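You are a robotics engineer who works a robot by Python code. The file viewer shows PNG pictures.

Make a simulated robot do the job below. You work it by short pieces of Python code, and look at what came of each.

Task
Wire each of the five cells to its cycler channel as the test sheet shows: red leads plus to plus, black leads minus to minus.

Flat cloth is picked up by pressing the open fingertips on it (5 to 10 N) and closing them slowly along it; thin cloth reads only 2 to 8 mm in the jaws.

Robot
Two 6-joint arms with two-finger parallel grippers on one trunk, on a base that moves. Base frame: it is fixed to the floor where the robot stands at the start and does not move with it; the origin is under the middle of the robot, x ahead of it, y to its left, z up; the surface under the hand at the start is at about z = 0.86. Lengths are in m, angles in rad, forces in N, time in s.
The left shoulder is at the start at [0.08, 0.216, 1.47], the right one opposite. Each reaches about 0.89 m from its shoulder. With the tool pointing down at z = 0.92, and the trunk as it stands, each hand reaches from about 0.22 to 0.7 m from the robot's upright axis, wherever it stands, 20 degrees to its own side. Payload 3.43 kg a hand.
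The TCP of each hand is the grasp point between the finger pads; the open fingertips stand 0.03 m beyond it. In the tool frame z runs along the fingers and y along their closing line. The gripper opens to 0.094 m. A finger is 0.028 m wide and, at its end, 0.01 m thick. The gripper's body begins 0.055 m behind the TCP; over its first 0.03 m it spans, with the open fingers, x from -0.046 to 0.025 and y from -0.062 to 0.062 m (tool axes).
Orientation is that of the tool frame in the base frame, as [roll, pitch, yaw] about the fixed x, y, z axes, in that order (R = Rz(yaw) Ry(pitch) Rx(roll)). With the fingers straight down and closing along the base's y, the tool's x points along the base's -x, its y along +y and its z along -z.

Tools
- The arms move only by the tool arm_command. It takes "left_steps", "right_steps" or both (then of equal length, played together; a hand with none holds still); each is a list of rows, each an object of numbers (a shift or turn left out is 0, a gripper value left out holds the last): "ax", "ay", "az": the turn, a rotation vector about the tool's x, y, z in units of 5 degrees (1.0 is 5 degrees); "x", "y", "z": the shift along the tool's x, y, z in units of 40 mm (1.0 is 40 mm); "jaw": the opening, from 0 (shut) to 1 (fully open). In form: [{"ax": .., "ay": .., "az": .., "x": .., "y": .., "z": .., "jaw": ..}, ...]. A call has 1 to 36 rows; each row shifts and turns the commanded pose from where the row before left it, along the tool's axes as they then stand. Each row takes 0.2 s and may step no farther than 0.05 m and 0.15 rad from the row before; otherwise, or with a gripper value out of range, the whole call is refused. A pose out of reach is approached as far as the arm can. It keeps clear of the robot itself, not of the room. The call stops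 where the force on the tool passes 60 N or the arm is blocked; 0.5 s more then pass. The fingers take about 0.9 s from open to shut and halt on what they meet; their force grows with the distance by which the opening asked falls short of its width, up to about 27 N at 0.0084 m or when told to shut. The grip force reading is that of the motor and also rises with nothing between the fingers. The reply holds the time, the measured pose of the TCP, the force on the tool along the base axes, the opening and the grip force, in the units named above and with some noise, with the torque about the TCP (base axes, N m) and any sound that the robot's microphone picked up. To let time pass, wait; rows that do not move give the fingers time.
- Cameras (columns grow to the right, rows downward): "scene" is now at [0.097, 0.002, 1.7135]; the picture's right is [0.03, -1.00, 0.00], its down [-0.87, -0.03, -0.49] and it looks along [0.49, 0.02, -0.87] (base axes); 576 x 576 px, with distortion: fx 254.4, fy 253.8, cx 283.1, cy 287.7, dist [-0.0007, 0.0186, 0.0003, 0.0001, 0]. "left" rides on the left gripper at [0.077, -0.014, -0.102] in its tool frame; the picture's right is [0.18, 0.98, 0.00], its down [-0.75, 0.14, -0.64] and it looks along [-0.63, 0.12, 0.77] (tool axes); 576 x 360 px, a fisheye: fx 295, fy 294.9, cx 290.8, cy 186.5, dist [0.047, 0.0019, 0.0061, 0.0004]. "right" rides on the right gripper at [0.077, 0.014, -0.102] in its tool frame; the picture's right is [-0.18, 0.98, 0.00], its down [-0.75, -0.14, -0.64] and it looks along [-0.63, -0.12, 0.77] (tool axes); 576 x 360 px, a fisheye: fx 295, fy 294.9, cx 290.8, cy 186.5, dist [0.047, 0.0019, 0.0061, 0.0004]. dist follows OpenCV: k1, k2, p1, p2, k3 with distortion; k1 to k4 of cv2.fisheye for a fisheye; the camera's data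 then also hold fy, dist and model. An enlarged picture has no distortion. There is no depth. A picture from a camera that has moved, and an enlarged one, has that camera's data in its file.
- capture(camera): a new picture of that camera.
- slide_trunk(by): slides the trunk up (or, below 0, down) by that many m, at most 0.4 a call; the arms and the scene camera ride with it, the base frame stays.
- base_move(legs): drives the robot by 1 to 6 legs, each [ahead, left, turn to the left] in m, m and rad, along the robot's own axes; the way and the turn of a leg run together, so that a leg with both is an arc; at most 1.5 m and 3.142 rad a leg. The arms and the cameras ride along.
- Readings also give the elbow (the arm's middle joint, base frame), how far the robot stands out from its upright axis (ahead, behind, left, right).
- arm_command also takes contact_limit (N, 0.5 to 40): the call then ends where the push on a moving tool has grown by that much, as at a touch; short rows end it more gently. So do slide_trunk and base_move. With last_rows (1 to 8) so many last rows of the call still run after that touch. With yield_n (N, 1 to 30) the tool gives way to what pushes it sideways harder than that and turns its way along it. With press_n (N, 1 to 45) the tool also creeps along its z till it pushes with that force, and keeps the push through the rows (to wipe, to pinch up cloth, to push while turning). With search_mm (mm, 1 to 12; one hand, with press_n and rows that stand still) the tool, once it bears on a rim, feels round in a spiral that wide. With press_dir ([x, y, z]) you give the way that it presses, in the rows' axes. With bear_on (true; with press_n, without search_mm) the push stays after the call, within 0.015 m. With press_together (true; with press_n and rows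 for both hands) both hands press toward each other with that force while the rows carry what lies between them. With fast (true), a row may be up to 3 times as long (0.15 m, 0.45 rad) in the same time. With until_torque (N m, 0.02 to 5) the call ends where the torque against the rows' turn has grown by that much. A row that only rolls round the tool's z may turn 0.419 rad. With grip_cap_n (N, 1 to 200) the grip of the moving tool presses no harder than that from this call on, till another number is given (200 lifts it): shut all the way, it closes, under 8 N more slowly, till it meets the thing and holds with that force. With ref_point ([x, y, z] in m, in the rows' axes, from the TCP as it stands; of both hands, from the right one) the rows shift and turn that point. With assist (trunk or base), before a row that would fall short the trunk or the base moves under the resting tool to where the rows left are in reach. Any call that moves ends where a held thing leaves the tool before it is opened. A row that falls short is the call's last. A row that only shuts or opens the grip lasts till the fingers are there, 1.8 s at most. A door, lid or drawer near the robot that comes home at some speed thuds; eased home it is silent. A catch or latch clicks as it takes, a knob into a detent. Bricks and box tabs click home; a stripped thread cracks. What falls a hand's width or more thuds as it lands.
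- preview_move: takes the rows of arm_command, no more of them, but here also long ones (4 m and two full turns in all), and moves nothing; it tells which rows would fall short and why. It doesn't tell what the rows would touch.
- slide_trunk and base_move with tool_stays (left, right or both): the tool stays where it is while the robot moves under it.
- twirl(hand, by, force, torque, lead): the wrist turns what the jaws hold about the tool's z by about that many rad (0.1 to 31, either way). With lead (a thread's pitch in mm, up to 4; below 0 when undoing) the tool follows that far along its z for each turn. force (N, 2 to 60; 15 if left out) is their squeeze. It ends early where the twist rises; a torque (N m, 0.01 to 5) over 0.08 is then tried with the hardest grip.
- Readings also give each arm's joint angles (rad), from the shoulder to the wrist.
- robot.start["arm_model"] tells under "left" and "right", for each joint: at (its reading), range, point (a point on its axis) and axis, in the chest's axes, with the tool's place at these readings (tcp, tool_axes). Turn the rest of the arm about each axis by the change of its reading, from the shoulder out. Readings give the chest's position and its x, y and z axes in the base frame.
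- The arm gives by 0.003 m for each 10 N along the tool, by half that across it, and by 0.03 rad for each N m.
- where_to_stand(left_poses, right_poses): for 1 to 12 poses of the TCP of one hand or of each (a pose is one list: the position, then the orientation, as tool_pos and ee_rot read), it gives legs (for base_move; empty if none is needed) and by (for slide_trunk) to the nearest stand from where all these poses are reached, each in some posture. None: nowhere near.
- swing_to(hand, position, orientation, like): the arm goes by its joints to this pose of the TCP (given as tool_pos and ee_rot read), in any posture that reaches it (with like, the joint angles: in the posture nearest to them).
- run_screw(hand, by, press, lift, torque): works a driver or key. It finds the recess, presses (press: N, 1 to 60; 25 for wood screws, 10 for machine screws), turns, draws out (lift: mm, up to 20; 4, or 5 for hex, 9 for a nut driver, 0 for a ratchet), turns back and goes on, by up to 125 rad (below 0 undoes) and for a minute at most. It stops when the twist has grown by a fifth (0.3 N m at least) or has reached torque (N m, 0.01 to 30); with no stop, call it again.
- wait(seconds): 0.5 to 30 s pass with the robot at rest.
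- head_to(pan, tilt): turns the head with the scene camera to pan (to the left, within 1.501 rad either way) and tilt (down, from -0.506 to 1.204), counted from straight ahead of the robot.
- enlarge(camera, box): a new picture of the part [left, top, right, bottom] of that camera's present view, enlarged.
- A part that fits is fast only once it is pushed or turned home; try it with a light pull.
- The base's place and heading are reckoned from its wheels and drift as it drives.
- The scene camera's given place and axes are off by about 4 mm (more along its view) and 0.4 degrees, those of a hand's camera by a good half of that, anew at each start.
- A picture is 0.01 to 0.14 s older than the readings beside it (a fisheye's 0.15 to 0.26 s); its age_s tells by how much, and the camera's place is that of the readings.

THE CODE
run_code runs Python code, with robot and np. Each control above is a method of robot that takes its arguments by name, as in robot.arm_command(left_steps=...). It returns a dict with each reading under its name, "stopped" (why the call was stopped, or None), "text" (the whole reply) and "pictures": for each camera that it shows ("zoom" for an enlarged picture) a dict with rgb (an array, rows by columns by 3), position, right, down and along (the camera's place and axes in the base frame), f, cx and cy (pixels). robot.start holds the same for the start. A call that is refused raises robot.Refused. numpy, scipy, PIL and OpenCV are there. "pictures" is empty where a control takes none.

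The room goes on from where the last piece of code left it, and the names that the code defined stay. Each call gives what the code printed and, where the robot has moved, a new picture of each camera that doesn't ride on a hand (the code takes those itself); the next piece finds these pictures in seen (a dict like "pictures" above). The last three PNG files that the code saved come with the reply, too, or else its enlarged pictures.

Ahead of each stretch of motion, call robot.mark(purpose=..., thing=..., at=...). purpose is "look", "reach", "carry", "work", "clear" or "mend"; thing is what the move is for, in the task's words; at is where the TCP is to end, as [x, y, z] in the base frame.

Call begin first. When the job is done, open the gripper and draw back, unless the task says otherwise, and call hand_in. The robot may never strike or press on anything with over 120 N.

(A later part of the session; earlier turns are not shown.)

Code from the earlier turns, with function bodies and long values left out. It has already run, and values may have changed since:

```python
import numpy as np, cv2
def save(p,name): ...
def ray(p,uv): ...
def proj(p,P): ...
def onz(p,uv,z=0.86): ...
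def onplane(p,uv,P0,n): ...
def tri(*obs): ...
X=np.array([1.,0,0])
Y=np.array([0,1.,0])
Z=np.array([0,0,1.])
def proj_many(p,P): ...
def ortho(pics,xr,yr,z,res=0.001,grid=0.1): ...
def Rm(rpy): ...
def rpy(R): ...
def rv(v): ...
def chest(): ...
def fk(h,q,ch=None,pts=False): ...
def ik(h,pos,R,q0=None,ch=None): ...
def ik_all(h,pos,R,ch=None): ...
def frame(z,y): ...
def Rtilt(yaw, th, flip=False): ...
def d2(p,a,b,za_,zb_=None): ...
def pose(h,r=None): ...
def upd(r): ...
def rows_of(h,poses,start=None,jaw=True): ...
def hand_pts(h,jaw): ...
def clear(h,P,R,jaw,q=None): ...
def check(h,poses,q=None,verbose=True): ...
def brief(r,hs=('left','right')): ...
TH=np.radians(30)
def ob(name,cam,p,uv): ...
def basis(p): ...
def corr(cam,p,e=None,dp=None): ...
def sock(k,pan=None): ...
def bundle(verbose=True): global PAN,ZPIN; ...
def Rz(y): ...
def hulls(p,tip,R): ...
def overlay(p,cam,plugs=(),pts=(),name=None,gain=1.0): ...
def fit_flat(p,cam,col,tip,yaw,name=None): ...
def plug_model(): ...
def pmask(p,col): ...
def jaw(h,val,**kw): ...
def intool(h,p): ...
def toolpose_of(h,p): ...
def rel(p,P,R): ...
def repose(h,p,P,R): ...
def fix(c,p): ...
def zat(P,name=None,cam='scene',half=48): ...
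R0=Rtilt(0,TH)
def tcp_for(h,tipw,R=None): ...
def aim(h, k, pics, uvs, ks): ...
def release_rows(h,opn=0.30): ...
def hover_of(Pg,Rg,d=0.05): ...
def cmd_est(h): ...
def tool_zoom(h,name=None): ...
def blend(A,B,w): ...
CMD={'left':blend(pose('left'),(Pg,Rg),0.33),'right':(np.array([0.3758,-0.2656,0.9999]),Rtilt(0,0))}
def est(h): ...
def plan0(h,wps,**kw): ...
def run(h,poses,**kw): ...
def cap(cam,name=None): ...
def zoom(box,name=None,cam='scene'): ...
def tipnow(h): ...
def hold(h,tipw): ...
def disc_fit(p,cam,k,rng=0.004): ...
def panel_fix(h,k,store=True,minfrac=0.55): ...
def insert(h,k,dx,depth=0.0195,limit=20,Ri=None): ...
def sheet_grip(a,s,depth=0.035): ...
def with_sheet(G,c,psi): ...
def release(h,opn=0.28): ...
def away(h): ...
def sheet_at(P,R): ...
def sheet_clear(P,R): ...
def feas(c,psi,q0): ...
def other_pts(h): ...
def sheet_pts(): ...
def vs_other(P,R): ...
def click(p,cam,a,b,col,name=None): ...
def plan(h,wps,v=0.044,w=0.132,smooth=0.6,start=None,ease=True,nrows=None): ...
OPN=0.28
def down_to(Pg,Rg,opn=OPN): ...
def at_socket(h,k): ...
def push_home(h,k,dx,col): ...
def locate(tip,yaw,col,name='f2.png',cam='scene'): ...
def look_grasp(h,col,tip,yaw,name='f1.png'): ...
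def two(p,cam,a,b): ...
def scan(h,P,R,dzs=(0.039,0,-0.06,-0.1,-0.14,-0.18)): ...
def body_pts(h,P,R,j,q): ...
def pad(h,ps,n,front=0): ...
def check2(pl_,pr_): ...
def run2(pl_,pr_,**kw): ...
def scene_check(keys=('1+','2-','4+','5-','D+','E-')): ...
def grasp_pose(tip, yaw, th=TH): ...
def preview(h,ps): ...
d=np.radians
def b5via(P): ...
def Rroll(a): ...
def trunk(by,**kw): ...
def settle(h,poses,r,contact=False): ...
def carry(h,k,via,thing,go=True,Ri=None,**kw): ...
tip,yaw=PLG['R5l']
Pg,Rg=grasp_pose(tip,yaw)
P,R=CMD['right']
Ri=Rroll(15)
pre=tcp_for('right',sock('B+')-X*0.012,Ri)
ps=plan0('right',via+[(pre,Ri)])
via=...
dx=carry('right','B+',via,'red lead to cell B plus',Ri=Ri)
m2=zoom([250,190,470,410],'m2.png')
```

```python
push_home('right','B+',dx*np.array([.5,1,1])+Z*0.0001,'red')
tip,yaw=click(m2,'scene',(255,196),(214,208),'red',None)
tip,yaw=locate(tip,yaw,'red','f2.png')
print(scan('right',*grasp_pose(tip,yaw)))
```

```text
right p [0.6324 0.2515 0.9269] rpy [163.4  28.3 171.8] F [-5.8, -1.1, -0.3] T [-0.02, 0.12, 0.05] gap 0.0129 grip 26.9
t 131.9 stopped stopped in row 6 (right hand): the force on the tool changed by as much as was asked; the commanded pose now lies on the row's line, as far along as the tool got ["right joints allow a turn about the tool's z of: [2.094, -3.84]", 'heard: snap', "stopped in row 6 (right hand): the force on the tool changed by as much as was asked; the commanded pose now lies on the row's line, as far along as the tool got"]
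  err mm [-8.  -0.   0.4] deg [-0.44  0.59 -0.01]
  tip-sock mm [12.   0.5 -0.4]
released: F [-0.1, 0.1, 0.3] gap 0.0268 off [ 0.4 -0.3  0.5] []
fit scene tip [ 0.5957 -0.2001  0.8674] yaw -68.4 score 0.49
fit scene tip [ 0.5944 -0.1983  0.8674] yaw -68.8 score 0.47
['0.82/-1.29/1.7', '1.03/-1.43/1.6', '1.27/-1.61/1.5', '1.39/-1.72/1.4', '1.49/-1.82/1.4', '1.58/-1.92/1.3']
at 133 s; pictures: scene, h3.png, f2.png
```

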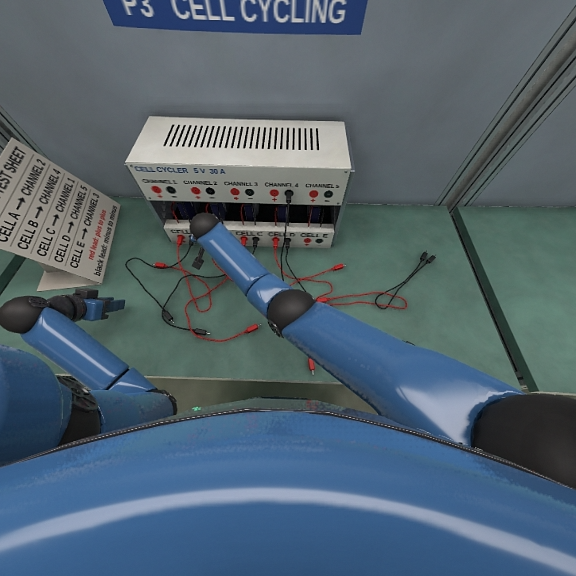

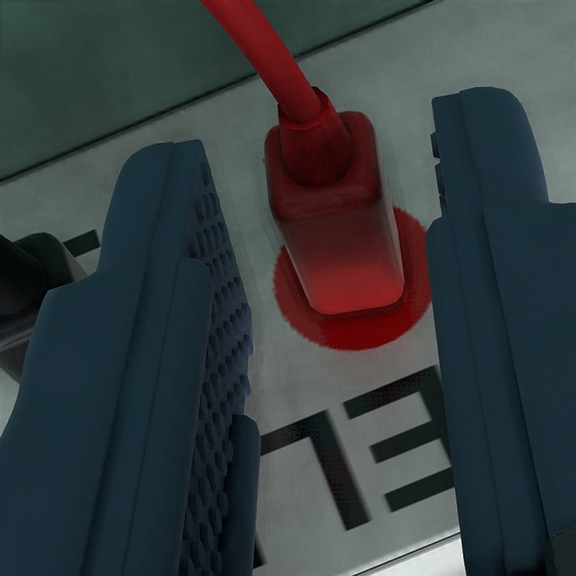

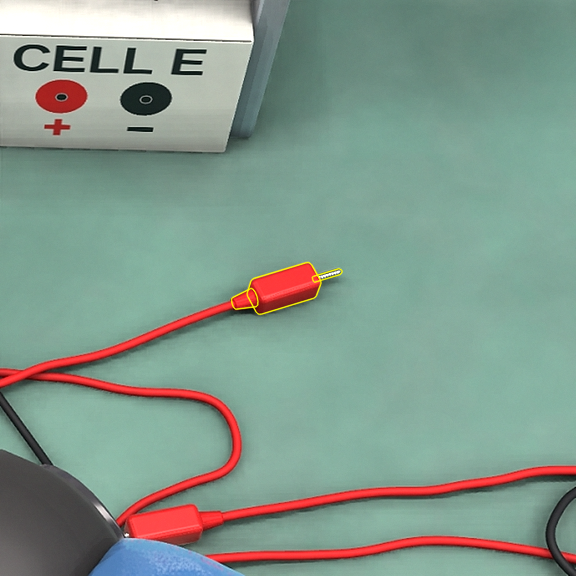

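```python
def go(h,wps,purpose,thing,minc=0.012,**kw):
    ps=plan0(h,wps,**kw); e,w,q=check(h,ps)
    bad=[k for k in ('cycler','sheet') if k in w and w[k][0]<minc and w[k][1]>0]
    if e>1e-3 or bad or not preview(h,ps): print('NOT RUN',bad); return None
    robot.mark(purpose=purpose,thing=thing,at=np.array(wps[-1][0]).tolist()); return run(h,ps)
def vdown(Pg,Rg,opn=OPN,h=0.055): return [(Pg+Z*h,Rg,opn),(Pg+Z*0.02,Rg,opn,0.7),(Pg,Rg,opn,0.35)]
P,R=CMD['right']
r=go('right',[(P-X*0.012+Z*0.014,R),(P-X*0.05+Z*0.035,R),(np.array([0.46,0.15,0.955]),Rtilt(d(-5),TH))],'clear','red plug in cell B plus')
if r:
    Pg,Rg=grasp_pose(tip,yaw); robot.mark(purpose='reach',thing='red lead of cell B, second plug',at=Pg.tolist())
    r=trunk(0.17)
    m2=zoom([250,220,460,430],'m2.png'); m1=zat([0.47,0.30,0.867],'m1.png',half=70)
```

```text
right 7 rows; ik err 0.0000 dq 0.20 {'table': (0.04, 0), 'cycler': (0.022, 0), 'sheet': (0.321, 0)} q [-0.93  0.39  0.    1.7  -0.45 -1.77  0.86]
every row is in reach
right p [0.4598 0.1508 0.9541] rpy [179.9  30.2 174.7] F [-1.0, -0.3, -0.5] T [-0.02, 0.01, 0.01] gap 0.0268 grip 0.1
t 134.7 stopped None ["right joints allow a turn about the tool's z of: [2.094, -3.84]"]
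  err mm [-0.2  0.8 -0.9] deg [ 0.11 -0.21 -0.23]
left p [0.3995 0.4996 1.0882] rpy [-180.    32.1  170.1] F [-0.6, -0.6, 0.6] T [0.0, 0.0, 0.02] gap 0.0258 grip 0.1
right p [0.4607 0.1498 1.1232] rpy [179.9  30.2 174.7] F [-0.9, -0.7, 0.2] T [0.02, 0.02, 0.01] gap 0.0268 grip 0.1
t 137.3 stopped None []
chest [0.0001, 0.0006, 1.5014] [-0.832, 0.008]
   left off [-0.4 -0.5 -1.6]
   right off [ 0.7 -0.4 -1.6]
at 137 s; pictures: scene, m2.png, m1.png
```

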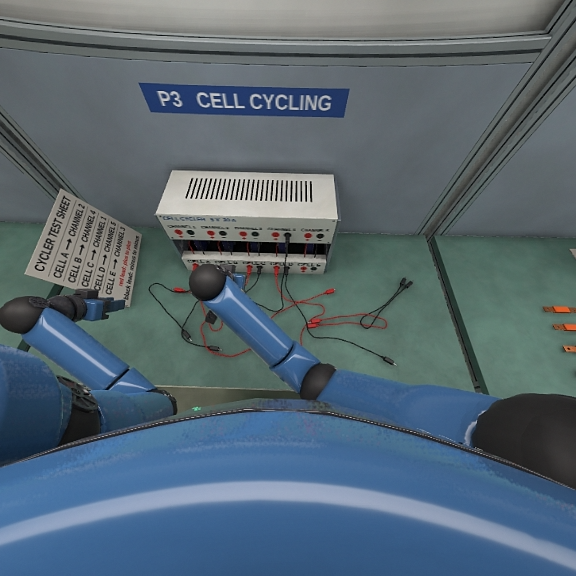

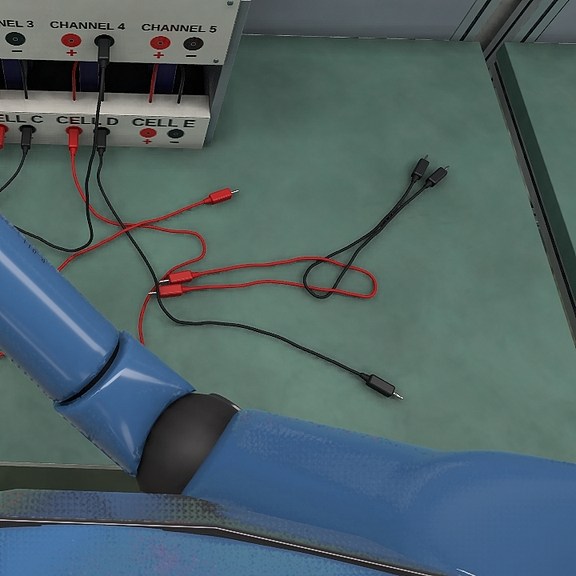

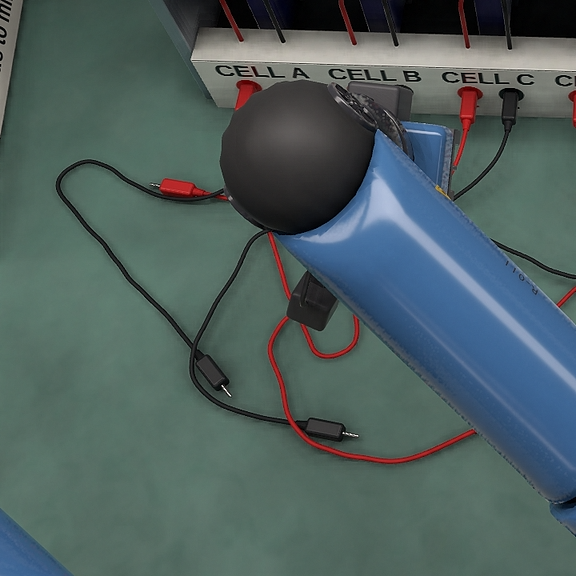

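```python
tip,yaw=locate(tip,yaw,'red',None); Pg,Rg=grasp_pose(tip,yaw)
m3=zat([0.44,-0.12,0.867],'m3.png',half=28); m4=zat([0.62,-0.46,0.867],'m4.png',half=28)
r=go('right',[(np.array([0.465,-0.05,1.09]),Rtilt(d(-25),TH)),(np.array([0.53,-0.16,1.01]),Rtilt(d(-58),TH))]+vdown(Pg,Rg),'reach','red lead of cell B, second plug')
if r: look_grasp('right','red',tip,yaw)
```

```text
fit scene tip [ 0.5948 -0.198   0.8674] yaw -68.6 score 0.47
right 15 rows; ik err 0.0000 dq 0.23 {'table': (0.002, 14), 'cycler': (0.027, 14), 'sheet': (0.491, 0)} q [-0.33  0.44  0.    0.86 -0.54 -1.32  1.66]
every row is in reach
right p [ 0.5784 -0.1549  0.8941] rpy [180.   30.  111.4] F [-1.0, -0.5, 0.4] T [0.01, -0.02, 0.01] gap 0.0268 grip 0.1
t 140.8 stopped None ["right joints allow a turn about the tool's z of: [1.222, -4.538]"]
  err mm [ 0.4  0.3 -0.5] deg [ 0.04 -0.01  0.03]
fit right tip [ 0.5944 -0.1962  0.8674] yaw -68.1 score 0.39
  along diff 1.8 mm, side 0.3 mm, yaw diff 0.5
tip in tool [-0.0255 -0.      0.0462]
at 141 s; pictures: scene, m3.png, m4.png, f1.png
```

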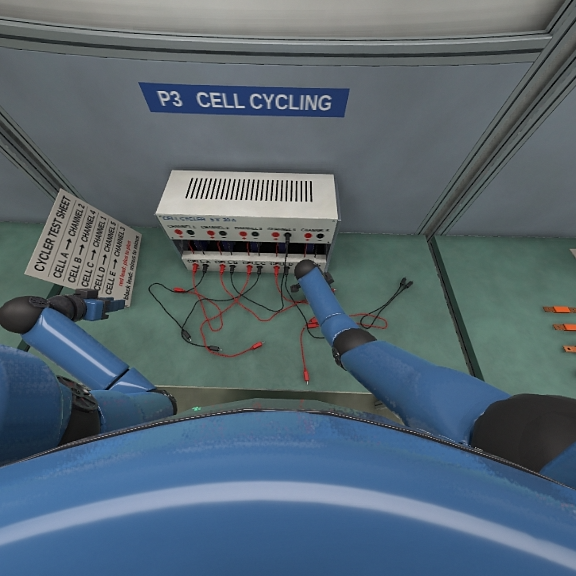

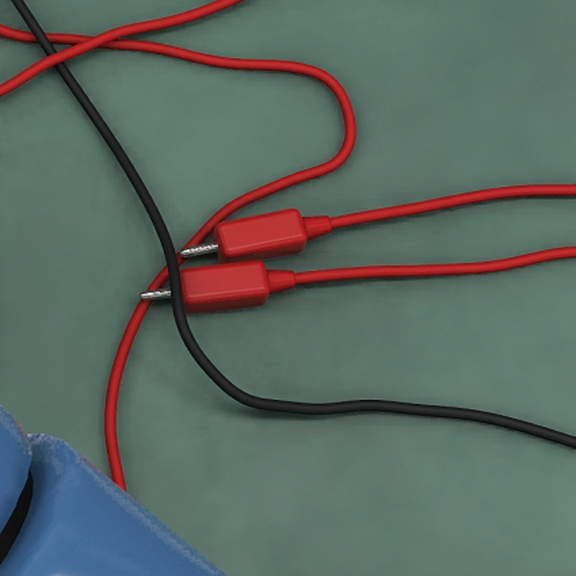

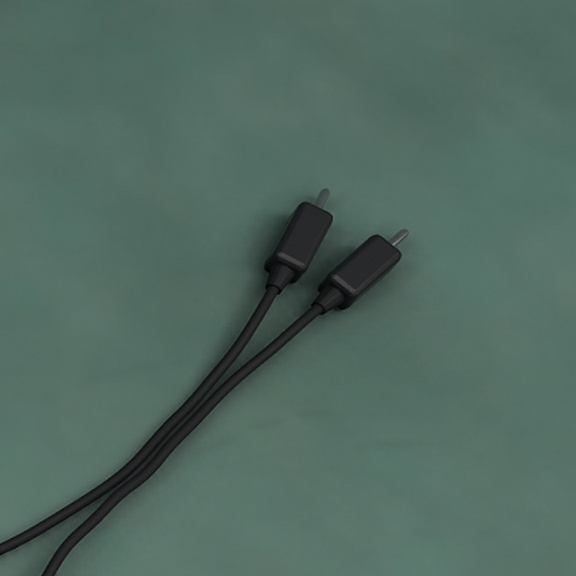

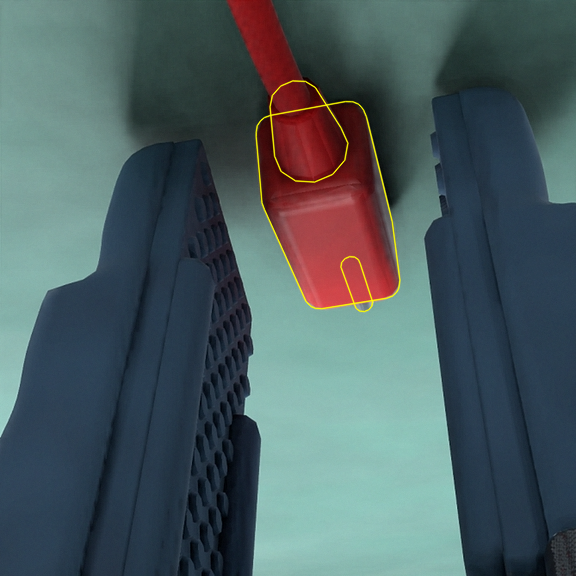

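```python
r=jaw('right',0)
P,R=CMD['right']; pre=tcp_for('right',sock('4+')-X*0.012)
dx=carry('right','4+',[(P+Z*0.04-X*0.012,R),(np.array([0.52,-0.11,1.06]),Rtilt(d(-30),TH)),(np.array([0.52,0.01,1.145]),Rtilt(d(-4),TH)),(pre-X*0.05+Z*0.012,R0)],'red lead of cell B to channel 4 plus')
```

```text
right p [ 0.5788 -0.1553  0.8945] rpy [180.   30.  111.4] F [-0.6, 0.0, 0.7] T [-0.02, -0.01, 0.01] gap 0.013 grip 26.7
t 141.6 stopped None ["right joints allow a turn about the tool's z of: [1.222, -4.538]"]
right 14 rows; ik err 0.0000 dq 0.22 {'table': (0.021, 0), 'cycler': (0.03, 13), 'sheet': (0.571, 12)} q [-0.54  0.47  0.    1.55 -0.26 -1.56  0.48]
every row is in reach
right p [0.6114 0.044  1.1225] rpy [-179.8   29.8 -180. ] F [0.1, -0.2, -0.5] T [0.0, 0.02, 0.0] gap 0.013 grip 27.3
t 144.9 stopped None ["right joints allow a turn about the tool's z of: [2.443, -3.491]"]
  err mm [1.3 1.9 0.1] deg [-0.18  0.21 -0.07]
   2- [1.68 0.91] seen 1.00
   3+ [1.15 0.79] seen 1.00
   3- [0.66 0.68] seen 1.00
   4+ [0.43 0.63] seen 0.26
   4- [-0.04  0.93] seen 0.12
   5+ [-0.14  0.3 ] seen 1.00
   5- [-0.29  0.15] seen 1.00
  tool is off by mm [ 1.   -0.59 -1.05]
  tip-sock mm [-10.3   0.4  -1.1]
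at 145 s; pictures: scene, h1.png, h2.png
```

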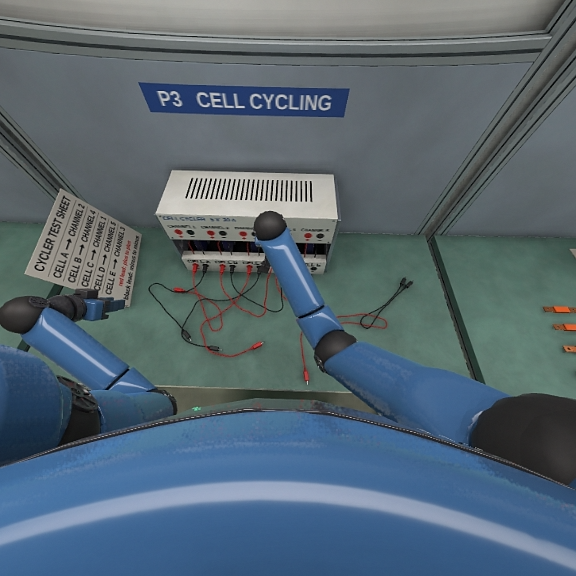

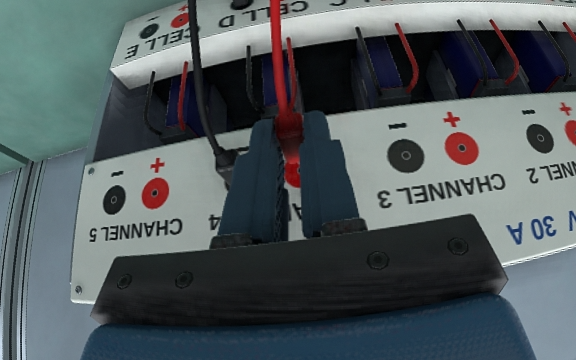

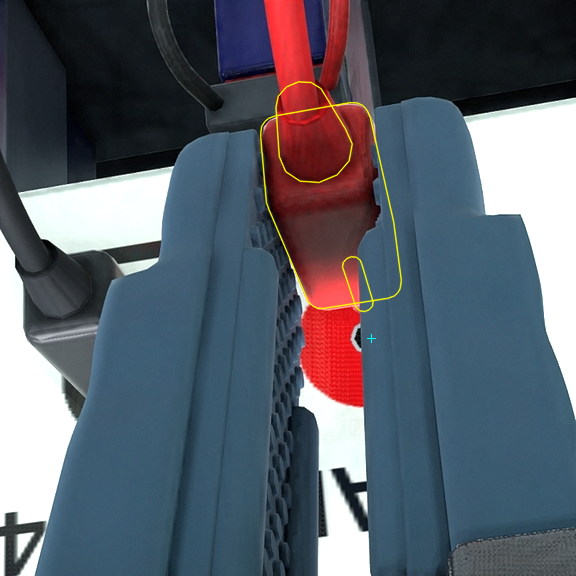

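```python
push_home('right','4+',dx+Z*0.0002,'red')
R4a=click(m3,'scene',(181,254),(331,223),'red','f1.png'); R4b=click(m3,'scene',(140,297),(296,277),'red',None)
B4a=click(m4,'scene',(326,189),(274,289),'black',None); B4b=click(m4,'scene',(406,231),(320,307),'black',None)
overlay(m4,'scene',[(t,Rz(y)) for t,y in (B4a,B4b)],name='f2.png',gain=1.4)
overlay(m3,'scene',[(t,Rz(y)) for t,y in (R4a,R4b)],name='f1.png',gain=1.4);
```

```text
right p [0.6356 0.0422 1.1219] rpy [-179.8   29.2 -179.9] F [-11.7, -0.2, -1.6] T [0.03, 0.34, 0.01] gap 0.013 grip 26.8
t 146.6 stopped None ["right joints allow a turn about the tool's z of: [2.443, -3.491]", 'heard: snap']
  err mm [-5.7  0.  -1.4] deg [-0.13  0.78  0.01]
  tip-sock mm [13.1 -0.  -1.1]
released: F [-0.9, 0.2, 0.3] gap 0.0271 off [-0.2  1.1 -0.5] []
fit scene tip [ 0.4505 -0.0806  0.8674] yaw 103.0 score 0.32
fit scene tip [ 0.4336 -0.0666  0.8674] yaw 98.1 score 0.36
fit scene tip [ 0.6636 -0.4822  0.8674] yaw -32.9 score 0.24
fit scene tip [ 0.6458 -0.5094  0.8674] yaw -48.7 score 0.24
at 148 s; pictures: scene, h3.png, f2.png, f1.png
```

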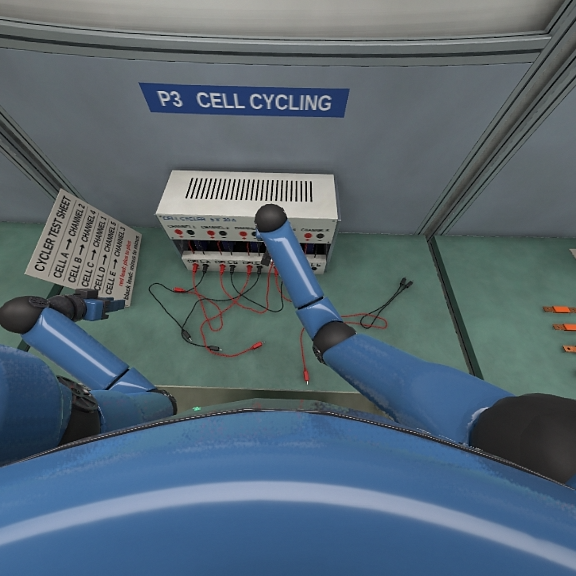

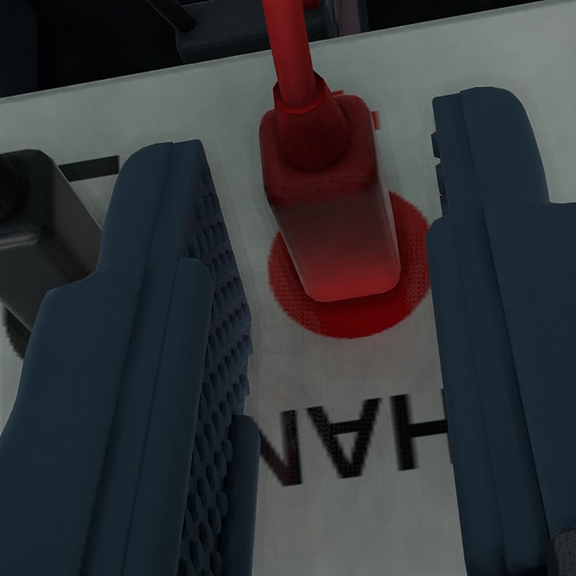

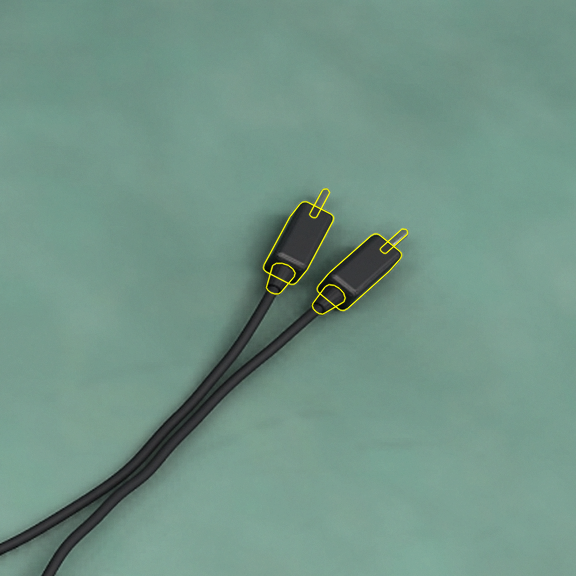

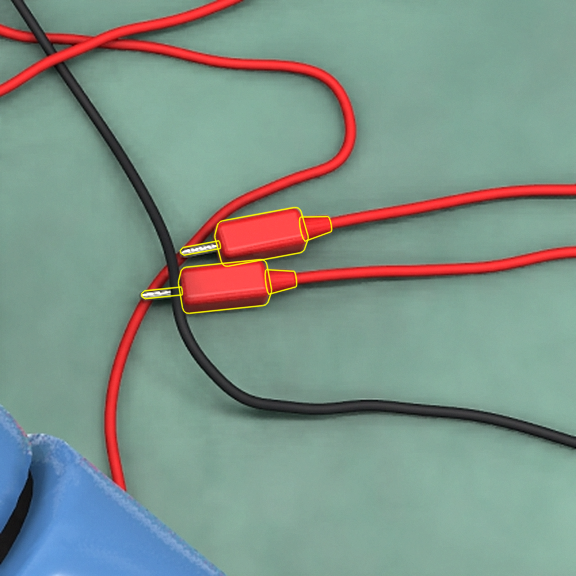

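```python
tip,yaw=R4a; Pg,Rg=grasp_pose(tip,yaw); f=Rz(yaw)[:,0]
hv=Pg-f*0.024+Z*0.045
r=go('right',away('right')+[(np.array([0.50,-0.07,1.12]),Rtilt(d(35),TH)),(np.array([0.47,-0.14,1.01]),Rtilt(d(82),TH),0.2),(hv,Rg,0.125,0.8)],'reach','red lead for cell E, first plug')
if r:
    zz=zat(tip-f*0.04,None,'right',half=70)
    a=fit_flat(zz,'right','red',*R4a); b=fit_flat(zz,'right','red',*R4b)
    overlay(zz,'right',[(t,Rz(y)) for t,y in (a,b)],name='f1.png',gain=1.2)
    m2=zoom([200,220,440,430],'m2.png')
```

```text
right 17 rows; ik err 0.0000 dq 0.18 {'table': (0.047, 16), 'cycler': (0.018, 0), 'sheet': (0.581, 0)} q [ 0.08  0.16  0.    1.43  0.5  -1.74 -1.83]
every row is in reach
right p [ 0.4655 -0.1491  0.9387] rpy [-180.    30.2  -77.1] F [0.1, -0.3, -0.9] T [0.0, 0.0, 0.0] gap 0.0116 grip 0.2
t 152.1 stopped None ["right joints allow a turn about the tool's z of: [4.712, -1.047]"]
  err mm [-0.7 -0.2 -0.9] deg [ 0.2   0.01 -0.13]
fit right tip [ 0.4506 -0.083   0.8674] yaw 104.1 score 0.37
fit right tip [ 0.4337 -0.0689  0.8674] yaw 99.1 score 0.29
at 152 s; pictures: scene, f1.png, m2.png
```

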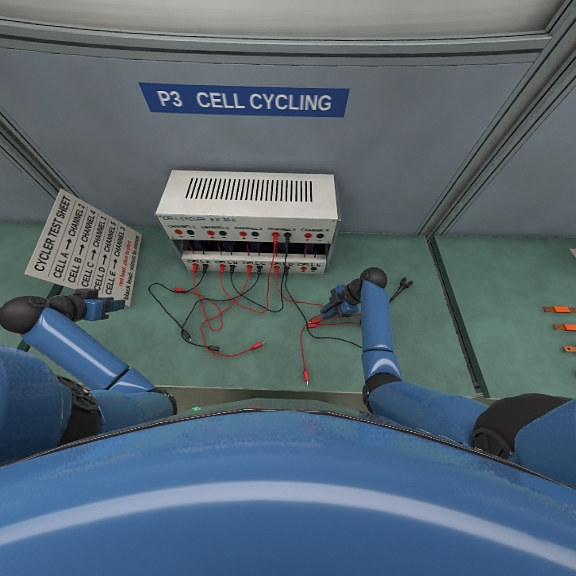

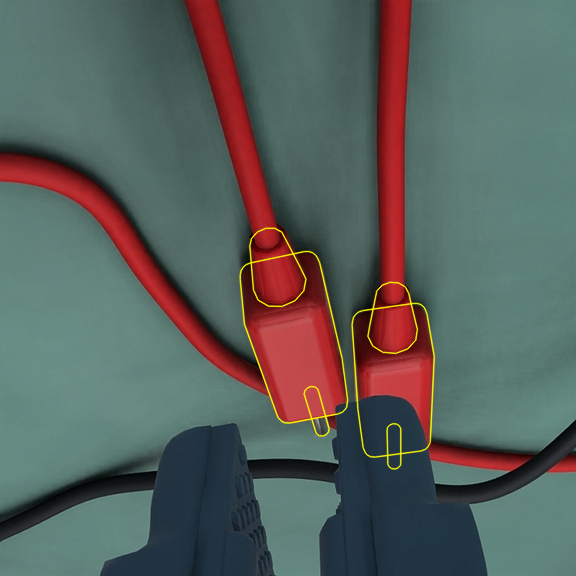

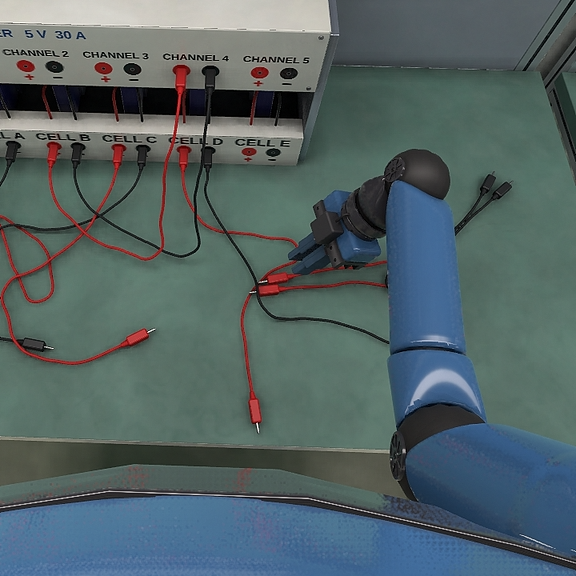

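```python
tip=(a[0]+R4a[0])/2; yaw=(a[1]+R4a[1])/2; Pg,Rg=grasp_pose(tip,yaw); f=Rz(yaw)[:,0]; lft=Rz(yaw)[:,1]
b0=Pg-f*0.022; print(lft)
robot.mark(purpose='work',thing='part the two plugs of the red lead',at=(b0+lft*0.015).tolist())
r=run('right',plan0('right',[(b0+Z*0.015,Rg),(b0,Rg,None,0.4)],v=0.03))
r=run('right',[(b0+lft*0.005,Rg,0.23),(b0+lft*0.010,Rg,0.34),(b0+lft*0.015,Rg,0.45),(b0+lft*0.015,Rg,0.45)])
zz=zat(tip-f*0.04,None,'right',half=80)
overlay(zz,'right',[(t,Rz(y)) for t,y in (a,b)],name='f1.png',gain=1.2)
m3=zat([0.44,-0.10,0.867],'m3.png',half=28)
```

```text
[-0.9721 -0.2344  0.    ]
right p [ 0.4672 -0.1476  0.8943] rpy [179.9  30.4 -76.5] F [0.3, 0.2, -0.2] T [-0.04, -0.02, 0.0] gap 0.0116 grip 0.0
t 153.1 stopped None ["right joints allow a turn about the tool's z of: [4.887, -1.047]"]
  err mm [ 0.7  0.3 -0.3] deg [ 0.34  0.16 -0.06]
right p [ 0.4526 -0.1524  0.8951] rpy [180.   29.7 -76.5] F [0.2, 0.3, -0.3] T [0.01, 0.02, 0.01] gap 0.0426 grip 0.0
t 154.0 stopped None ["right joints allow a turn about the tool's z of: [4.887, -1.047]"]
  err mm [ 0.7 -0.9  0.5] deg [-0.26 -0.03 -0.03]
at 154 s; pictures: scene, f1.png, m3.png
```

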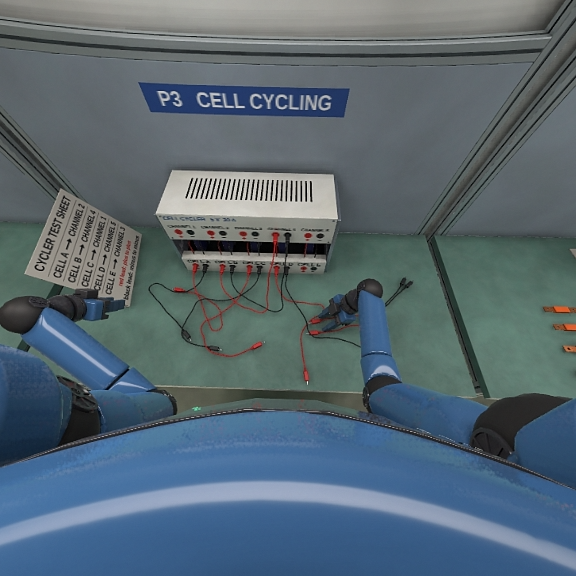

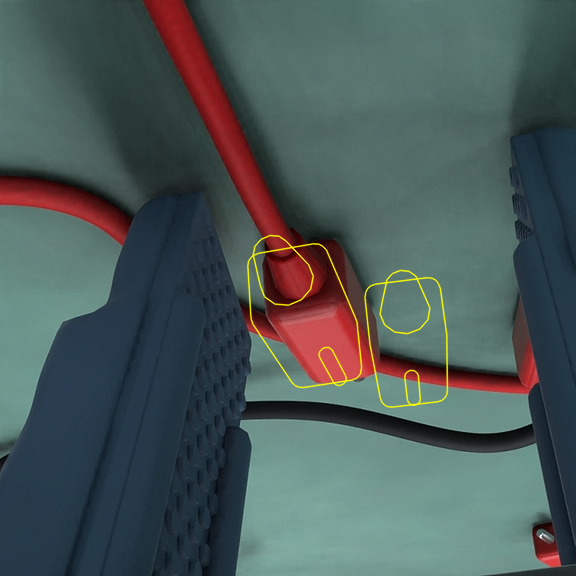

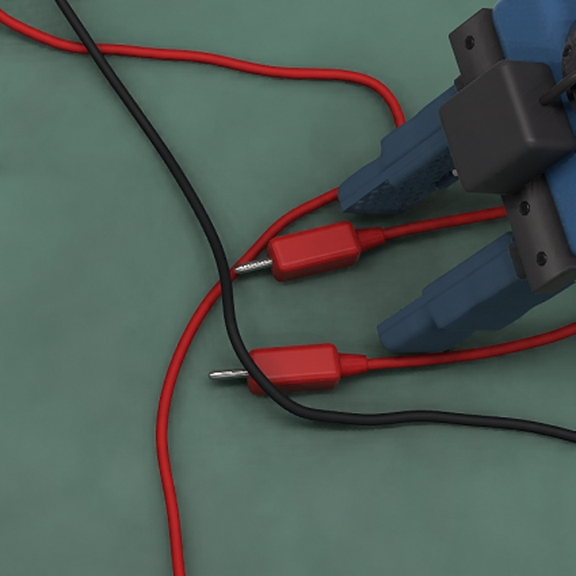

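```python
t1=click(m3,'scene',(236,271),(384,235),'red','f2.png'); t2=fit_flat(zz,'right','red',*t1)
tip=(t1[0]+t2[0])/2; yaw=(t1[1]+t2[1])/2; Pg,Rg=grasp_pose(tip,yaw); f=Rz(yaw)[:,0]
robot.mark(purpose='reach',thing='red lead for cell E, first plug',at=Pg.tolist())
r=run('right',[(Pg-f*0.02+lft*0.006+Z*0.003,Rg,0.22),(Pg-f*0.018+Z*0.005,Rg,0.22),(Pg-f*0.010+Z*0.005,Rg,0.22),(Pg-f*0.002+Z*0.004,Rg,0.22),(Pg,Rg,0.22)])
look_grasp('right','red',tip,yaw)
```

```text
fit scene tip [ 0.4477 -0.0818  0.8674] yaw 105.7 score 0.39
fit right tip [ 0.4466 -0.0846  0.8674] yaw 106.2 score 0.33
right p [ 0.4597 -0.1271  0.8942] rpy [179.9  29.8 -73.9] F [-0.2, 0.5, 0.8] T [0.0, 0.0, 0.0] gap 0.0208 grip 0.1
t 155.4 stopped None ["right joints allow a turn about the tool's z of: [4.887, -1.047]"]
  err mm [-0.1  0.4 -0.4] deg [-0.23  0.07  0.25]
fit right tip [ 0.4486 -0.0839  0.8674] yaw 106.0 score 0.34
  along diff 1.1 mm, side -1.2 mm, yaw diff 0.1
tip in tool [-0.0257 -0.0014  0.0461]
at 155 s; pictures: scene, f2.png, f1.png
```

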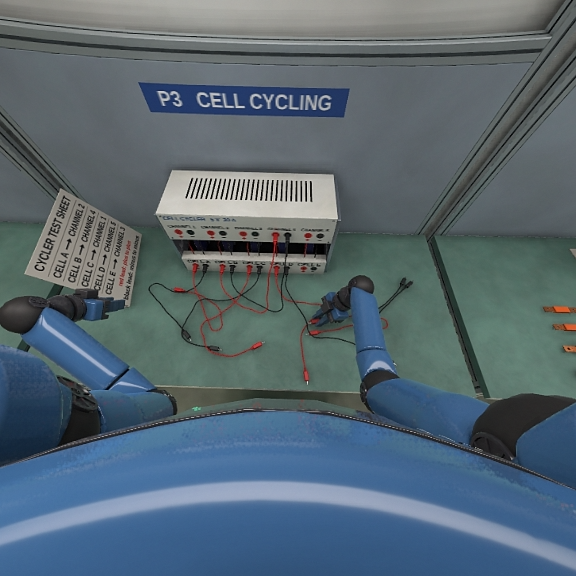

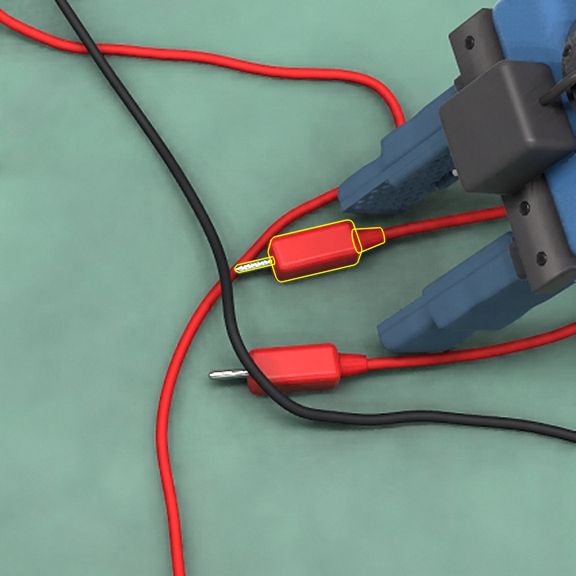

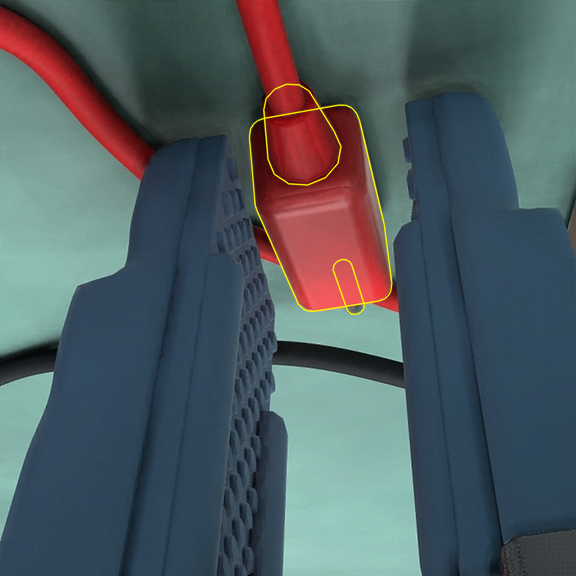

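```python
r=jaw('right',0)
P,R=CMD['right']; pre=tcp_for('right',sock('E+')-X*0.012)
dx=carry('right','E+',[(P+Z*0.04-f*0.012,R),(np.array([0.51,-0.125,0.965]),Rtilt(d(50),TH)),(pre-X*0.045+Z*0.02-Y*0.015,Rtilt(d(8),TH))],'red lead to cell E plus')
m2=zoom([270,230,460,420],'m2.png')
```

```text
right p [ 0.4598 -0.1269  0.8938] rpy [179.9  29.8 -73.9] F [-0.8, 0.5, 0.0] T [0.03, 0.0, 0.02] gap 0.013 grip 27.2
t 155.9 stopped None ["right joints allow a turn about the tool's z of: [4.887, -1.047]"]
right 18 rows; ik err 0.0000 dq 0.19 {'table': (0.019, 0), 'cycler': (0.03, 17), 'sheet': (0.605, 17)} q [-0.34  0.29  0.    1.22 -0.2  -1.01  0.4 ]
every row is in reach
right p [ 0.6089 -0.0642  0.9285] rpy [180.   29.9 180. ] F [-0.1, 0.3, 0.8] T [-0.02, -0.01, 0.02] gap 0.013 grip 27.3
t 160.0 stopped None ["right joints allow a turn about the tool's z of: [2.618, -3.316]"]
  err mm [-0.6  1.5  0.6] deg [ 0.03  0.09 -0.02]
   C- [ 2.13 -0.87] seen 0.75
   D+ [ 1.38 -0.93] seen 0.74
   D- [ 1.01 -0.96] seen 0.71
   E+ [ 0.66 -0.72] seen 0.28
   E- [ 0.52 -1.  ] seen 0.26
  tool is off by mm [ 1.22 -0.78  0.38]
  tip-sock mm [-11.2   0.1   0.7]
at 160 s; pictures: scene, h1.png, h2.png, m2.png
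```

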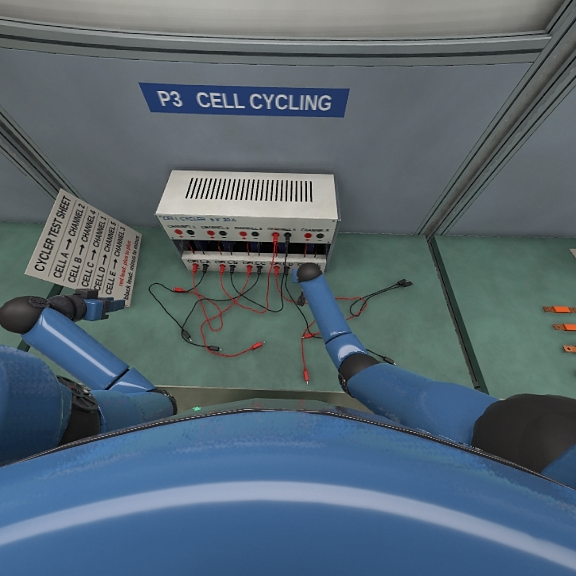

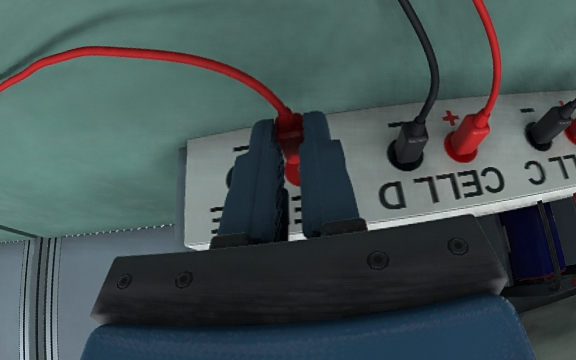

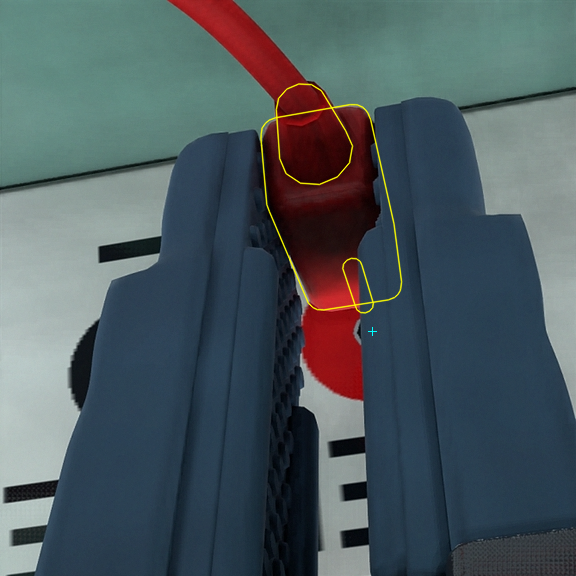

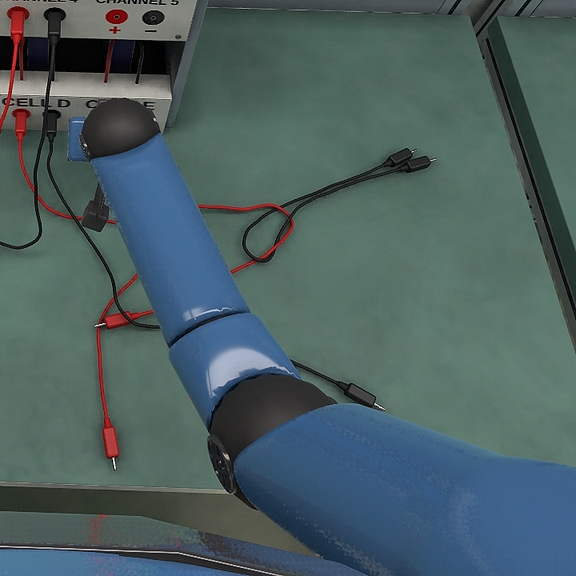

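```python
push_home('right','E+',dx,'red')
m4=zat([0.63,-0.47,0.867],'m4.png',half=24); m5=zat([0.54,-0.29,0.867],'m5.png',half=32)
```

```text
right p [ 0.6349 -0.065   0.9276] rpy [-180.    29.4  180. ] F [-11.9, -1.1, 2.8] T [0.0, 0.19, -0.04] gap 0.0129 grip 26.8
t 162.0 stopped None ["right joints allow a turn about the tool's z of: [2.618, -3.316]", 'heard: snap']
  err mm [-6.2  0.4  0.2] deg [-0.04  0.58 -0.05]
  tip-sock mm [13.1  0.6 -0.8]
released: F [-0.7, -0.3, 0.1] gap 0.0269 off [0.  0.6 0.7] []
at 163 s; pictures: scene, h3.png, m4.png, m5.png
```

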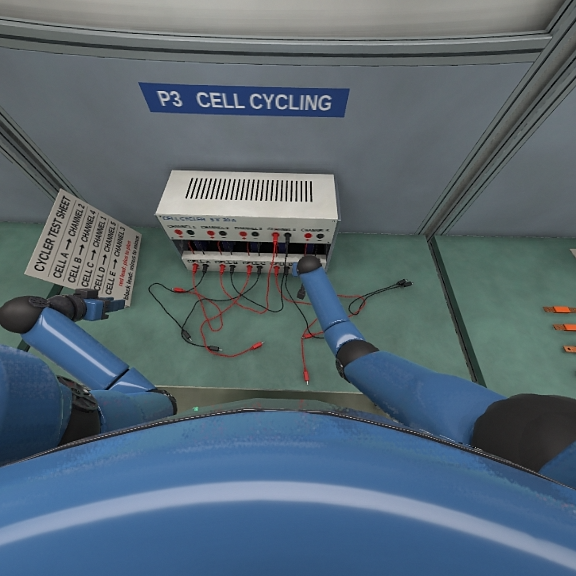

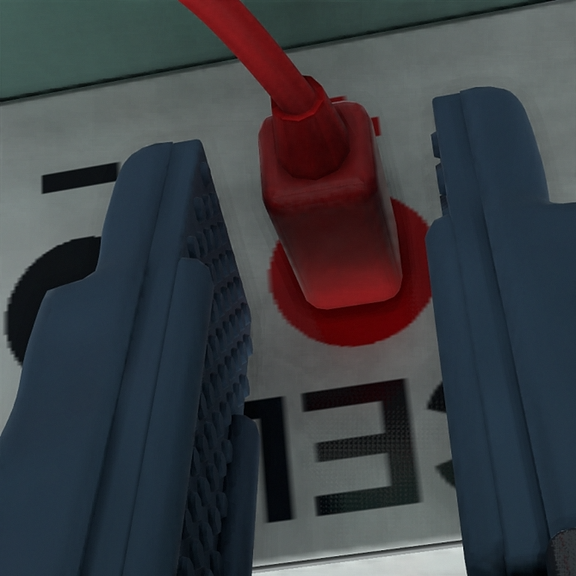

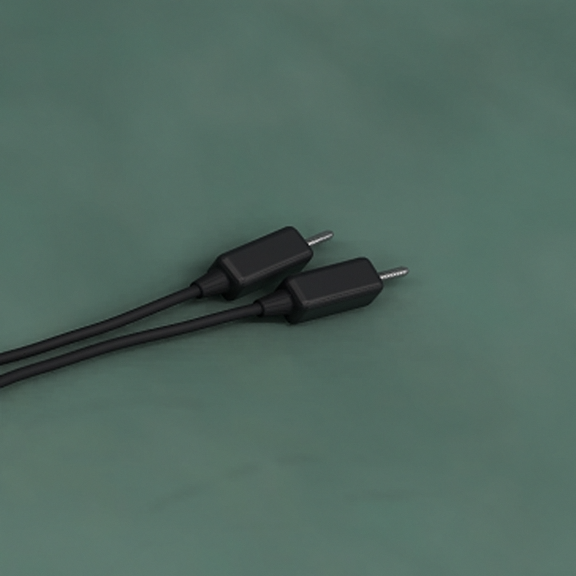

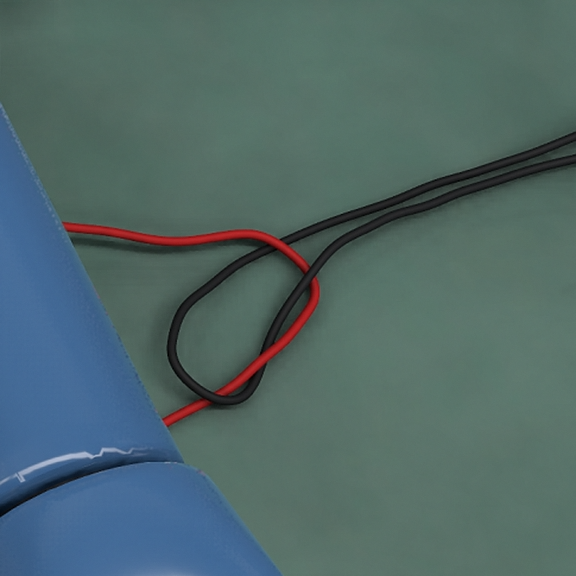

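```python
B4a=click(m4,'scene',(333,233),(194,291),'black',None); B4b=click(m4,'scene',(409,270),(257,309),'black',None)
overlay(m4,'scene',[(t,Rz(y)) for t,y in (B4a,B4b)],name='f2.png',gain=1.4)
def relp(A,B):
    R=Rz(B[1]); return [((R.T@(A[0]-Rz(A[1])[:,0]*s-B[0]))[:2]*1e3).round(1) for s in (0,0.014,0.045,0.055)]
print('a in b frame (tip, front, rear, relief end)',relp(B4a,B4b))
tip,yaw=B4b; Pg,Rg=grasp_pose(tip,yaw); f=Rz(yaw)[:,0]
print(scan('right',Pg+f*0.034,Rg,(0.03,0.01,0,-0.02,-0.04)),scan('right',Pg,Rg,(0.03,0.01,0,-0.02,-0.04)))
```

```text
fit scene tip [ 0.6495 -0.4874  0.8674] yaw -64.6 score 0.22
fit scene tip [ 0.6358 -0.5097  0.8674] yaw -72.8 score 0.21
a in b frame (tip, front, rear, relief end) [array([-17.2,  19.7]), array([-31.1,  17.7]), array([-61.7,  13.3]), array([-71.6,  11.9])]
['x0.013', 'x0.003', '0.37/-0.89/1.2', '0.62/-1.02/1.1', '0.76/-1.11/1.1'] ['0.22/-0.80/1.4', '0.59/-0.99/1.2', '0.68/-1.04/1.2', '0.81/-1.12/1.1', '0.91/-1.20/1.1']
at 163 s; pictures: f2.png
```

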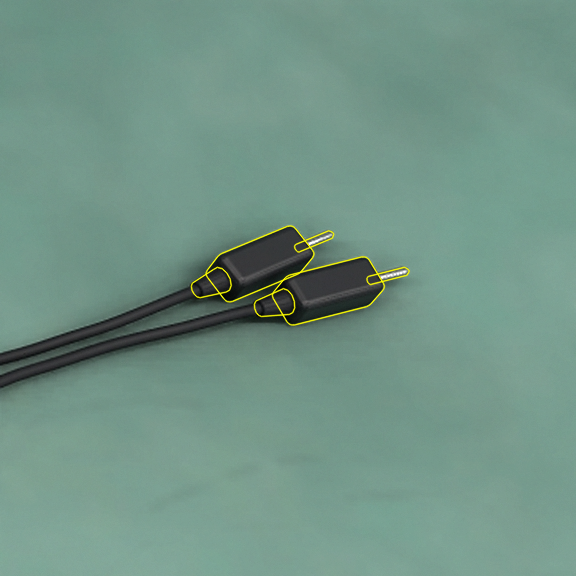

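```python
ahead=Pg+f*0.035
r=go('right',away('right')+[(np.array([0.58,-0.25,1.02]),Rtilt(d(-30),TH)),(ahead+Z*0.095-f*0.015,Rg,0.205)],'reach','black lead for cell E, first plug')
if r:
    m2=zoom([200,220,440,430],'m2.png')
    r=trunk(-0.05)
    zz=zat(tip-f*0.035,None,'right',half=70)
    a=fit_flat(zz,'right','black',*B4a); b=fit_flat(zz,'right','black',*B4b); print(relp(a,b))
    overlay(zz,'right',[(t,Rz(y)) for t,y in (a,b)],name='f1.png',gain=1.2)
```

```text
right 13 rows; ik err 0.0000 dq 0.20 {'table': (0.05, 0), 'cycler': (0.018, 0), 'sheet': (0.609, 0)} q [ 0.32  0.58  0.    0.94 -0.45 -1.23  1.04]
every row is in reach
right p [ 0.6274 -0.4845  0.9884] rpy [179.9  30.  107.3] F [-0.5, 0.2, 0.5] T [0.03, 0.02, 0.01] gap 0.0187 grip 0.0
t 166.3 stopped None ["right joints allow a turn about the tool's z of: [1.92, -4.014]"]
  err mm [-0.7  0.3 -1.2] deg [ 0.   -0.08  0.08]
left p [0.3991 0.5008 1.0406] rpy [179.9  32.1 170.2] F [-0.1, 0.2, -0.1] T [-0.02, 0.03, 0.0] gap 0.0258 grip 0.1
right p [ 0.6286 -0.4849  0.9388] rpy [179.9  30.1 107.1] F [0.0, 0.5, 0.4] T [0.03, -0.01, 0.01] gap 0.0187 grip 0.1
t 167.5 stopped None []
chest [-0.0007, 0.0004, 1.4504] [-0.782, 0.058]
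   left off [-0.6  0.9  1.4]
   right off [ 0.7 -0.2 -0.5]
fit right tip [ 0.6509 -0.4858  0.8674] yaw -64.3 score 0.15
fit right tip [ 0.6373 -0.5081  0.8674] yaw -72.4 score 0.21
[array([-17.1,  19.7]), array([-30.9,  17.7]), array([-61.6,  13.4]), array([-71.5,  12. ])]
at 168 s; pictures: scene, m2.png, f1.png
```

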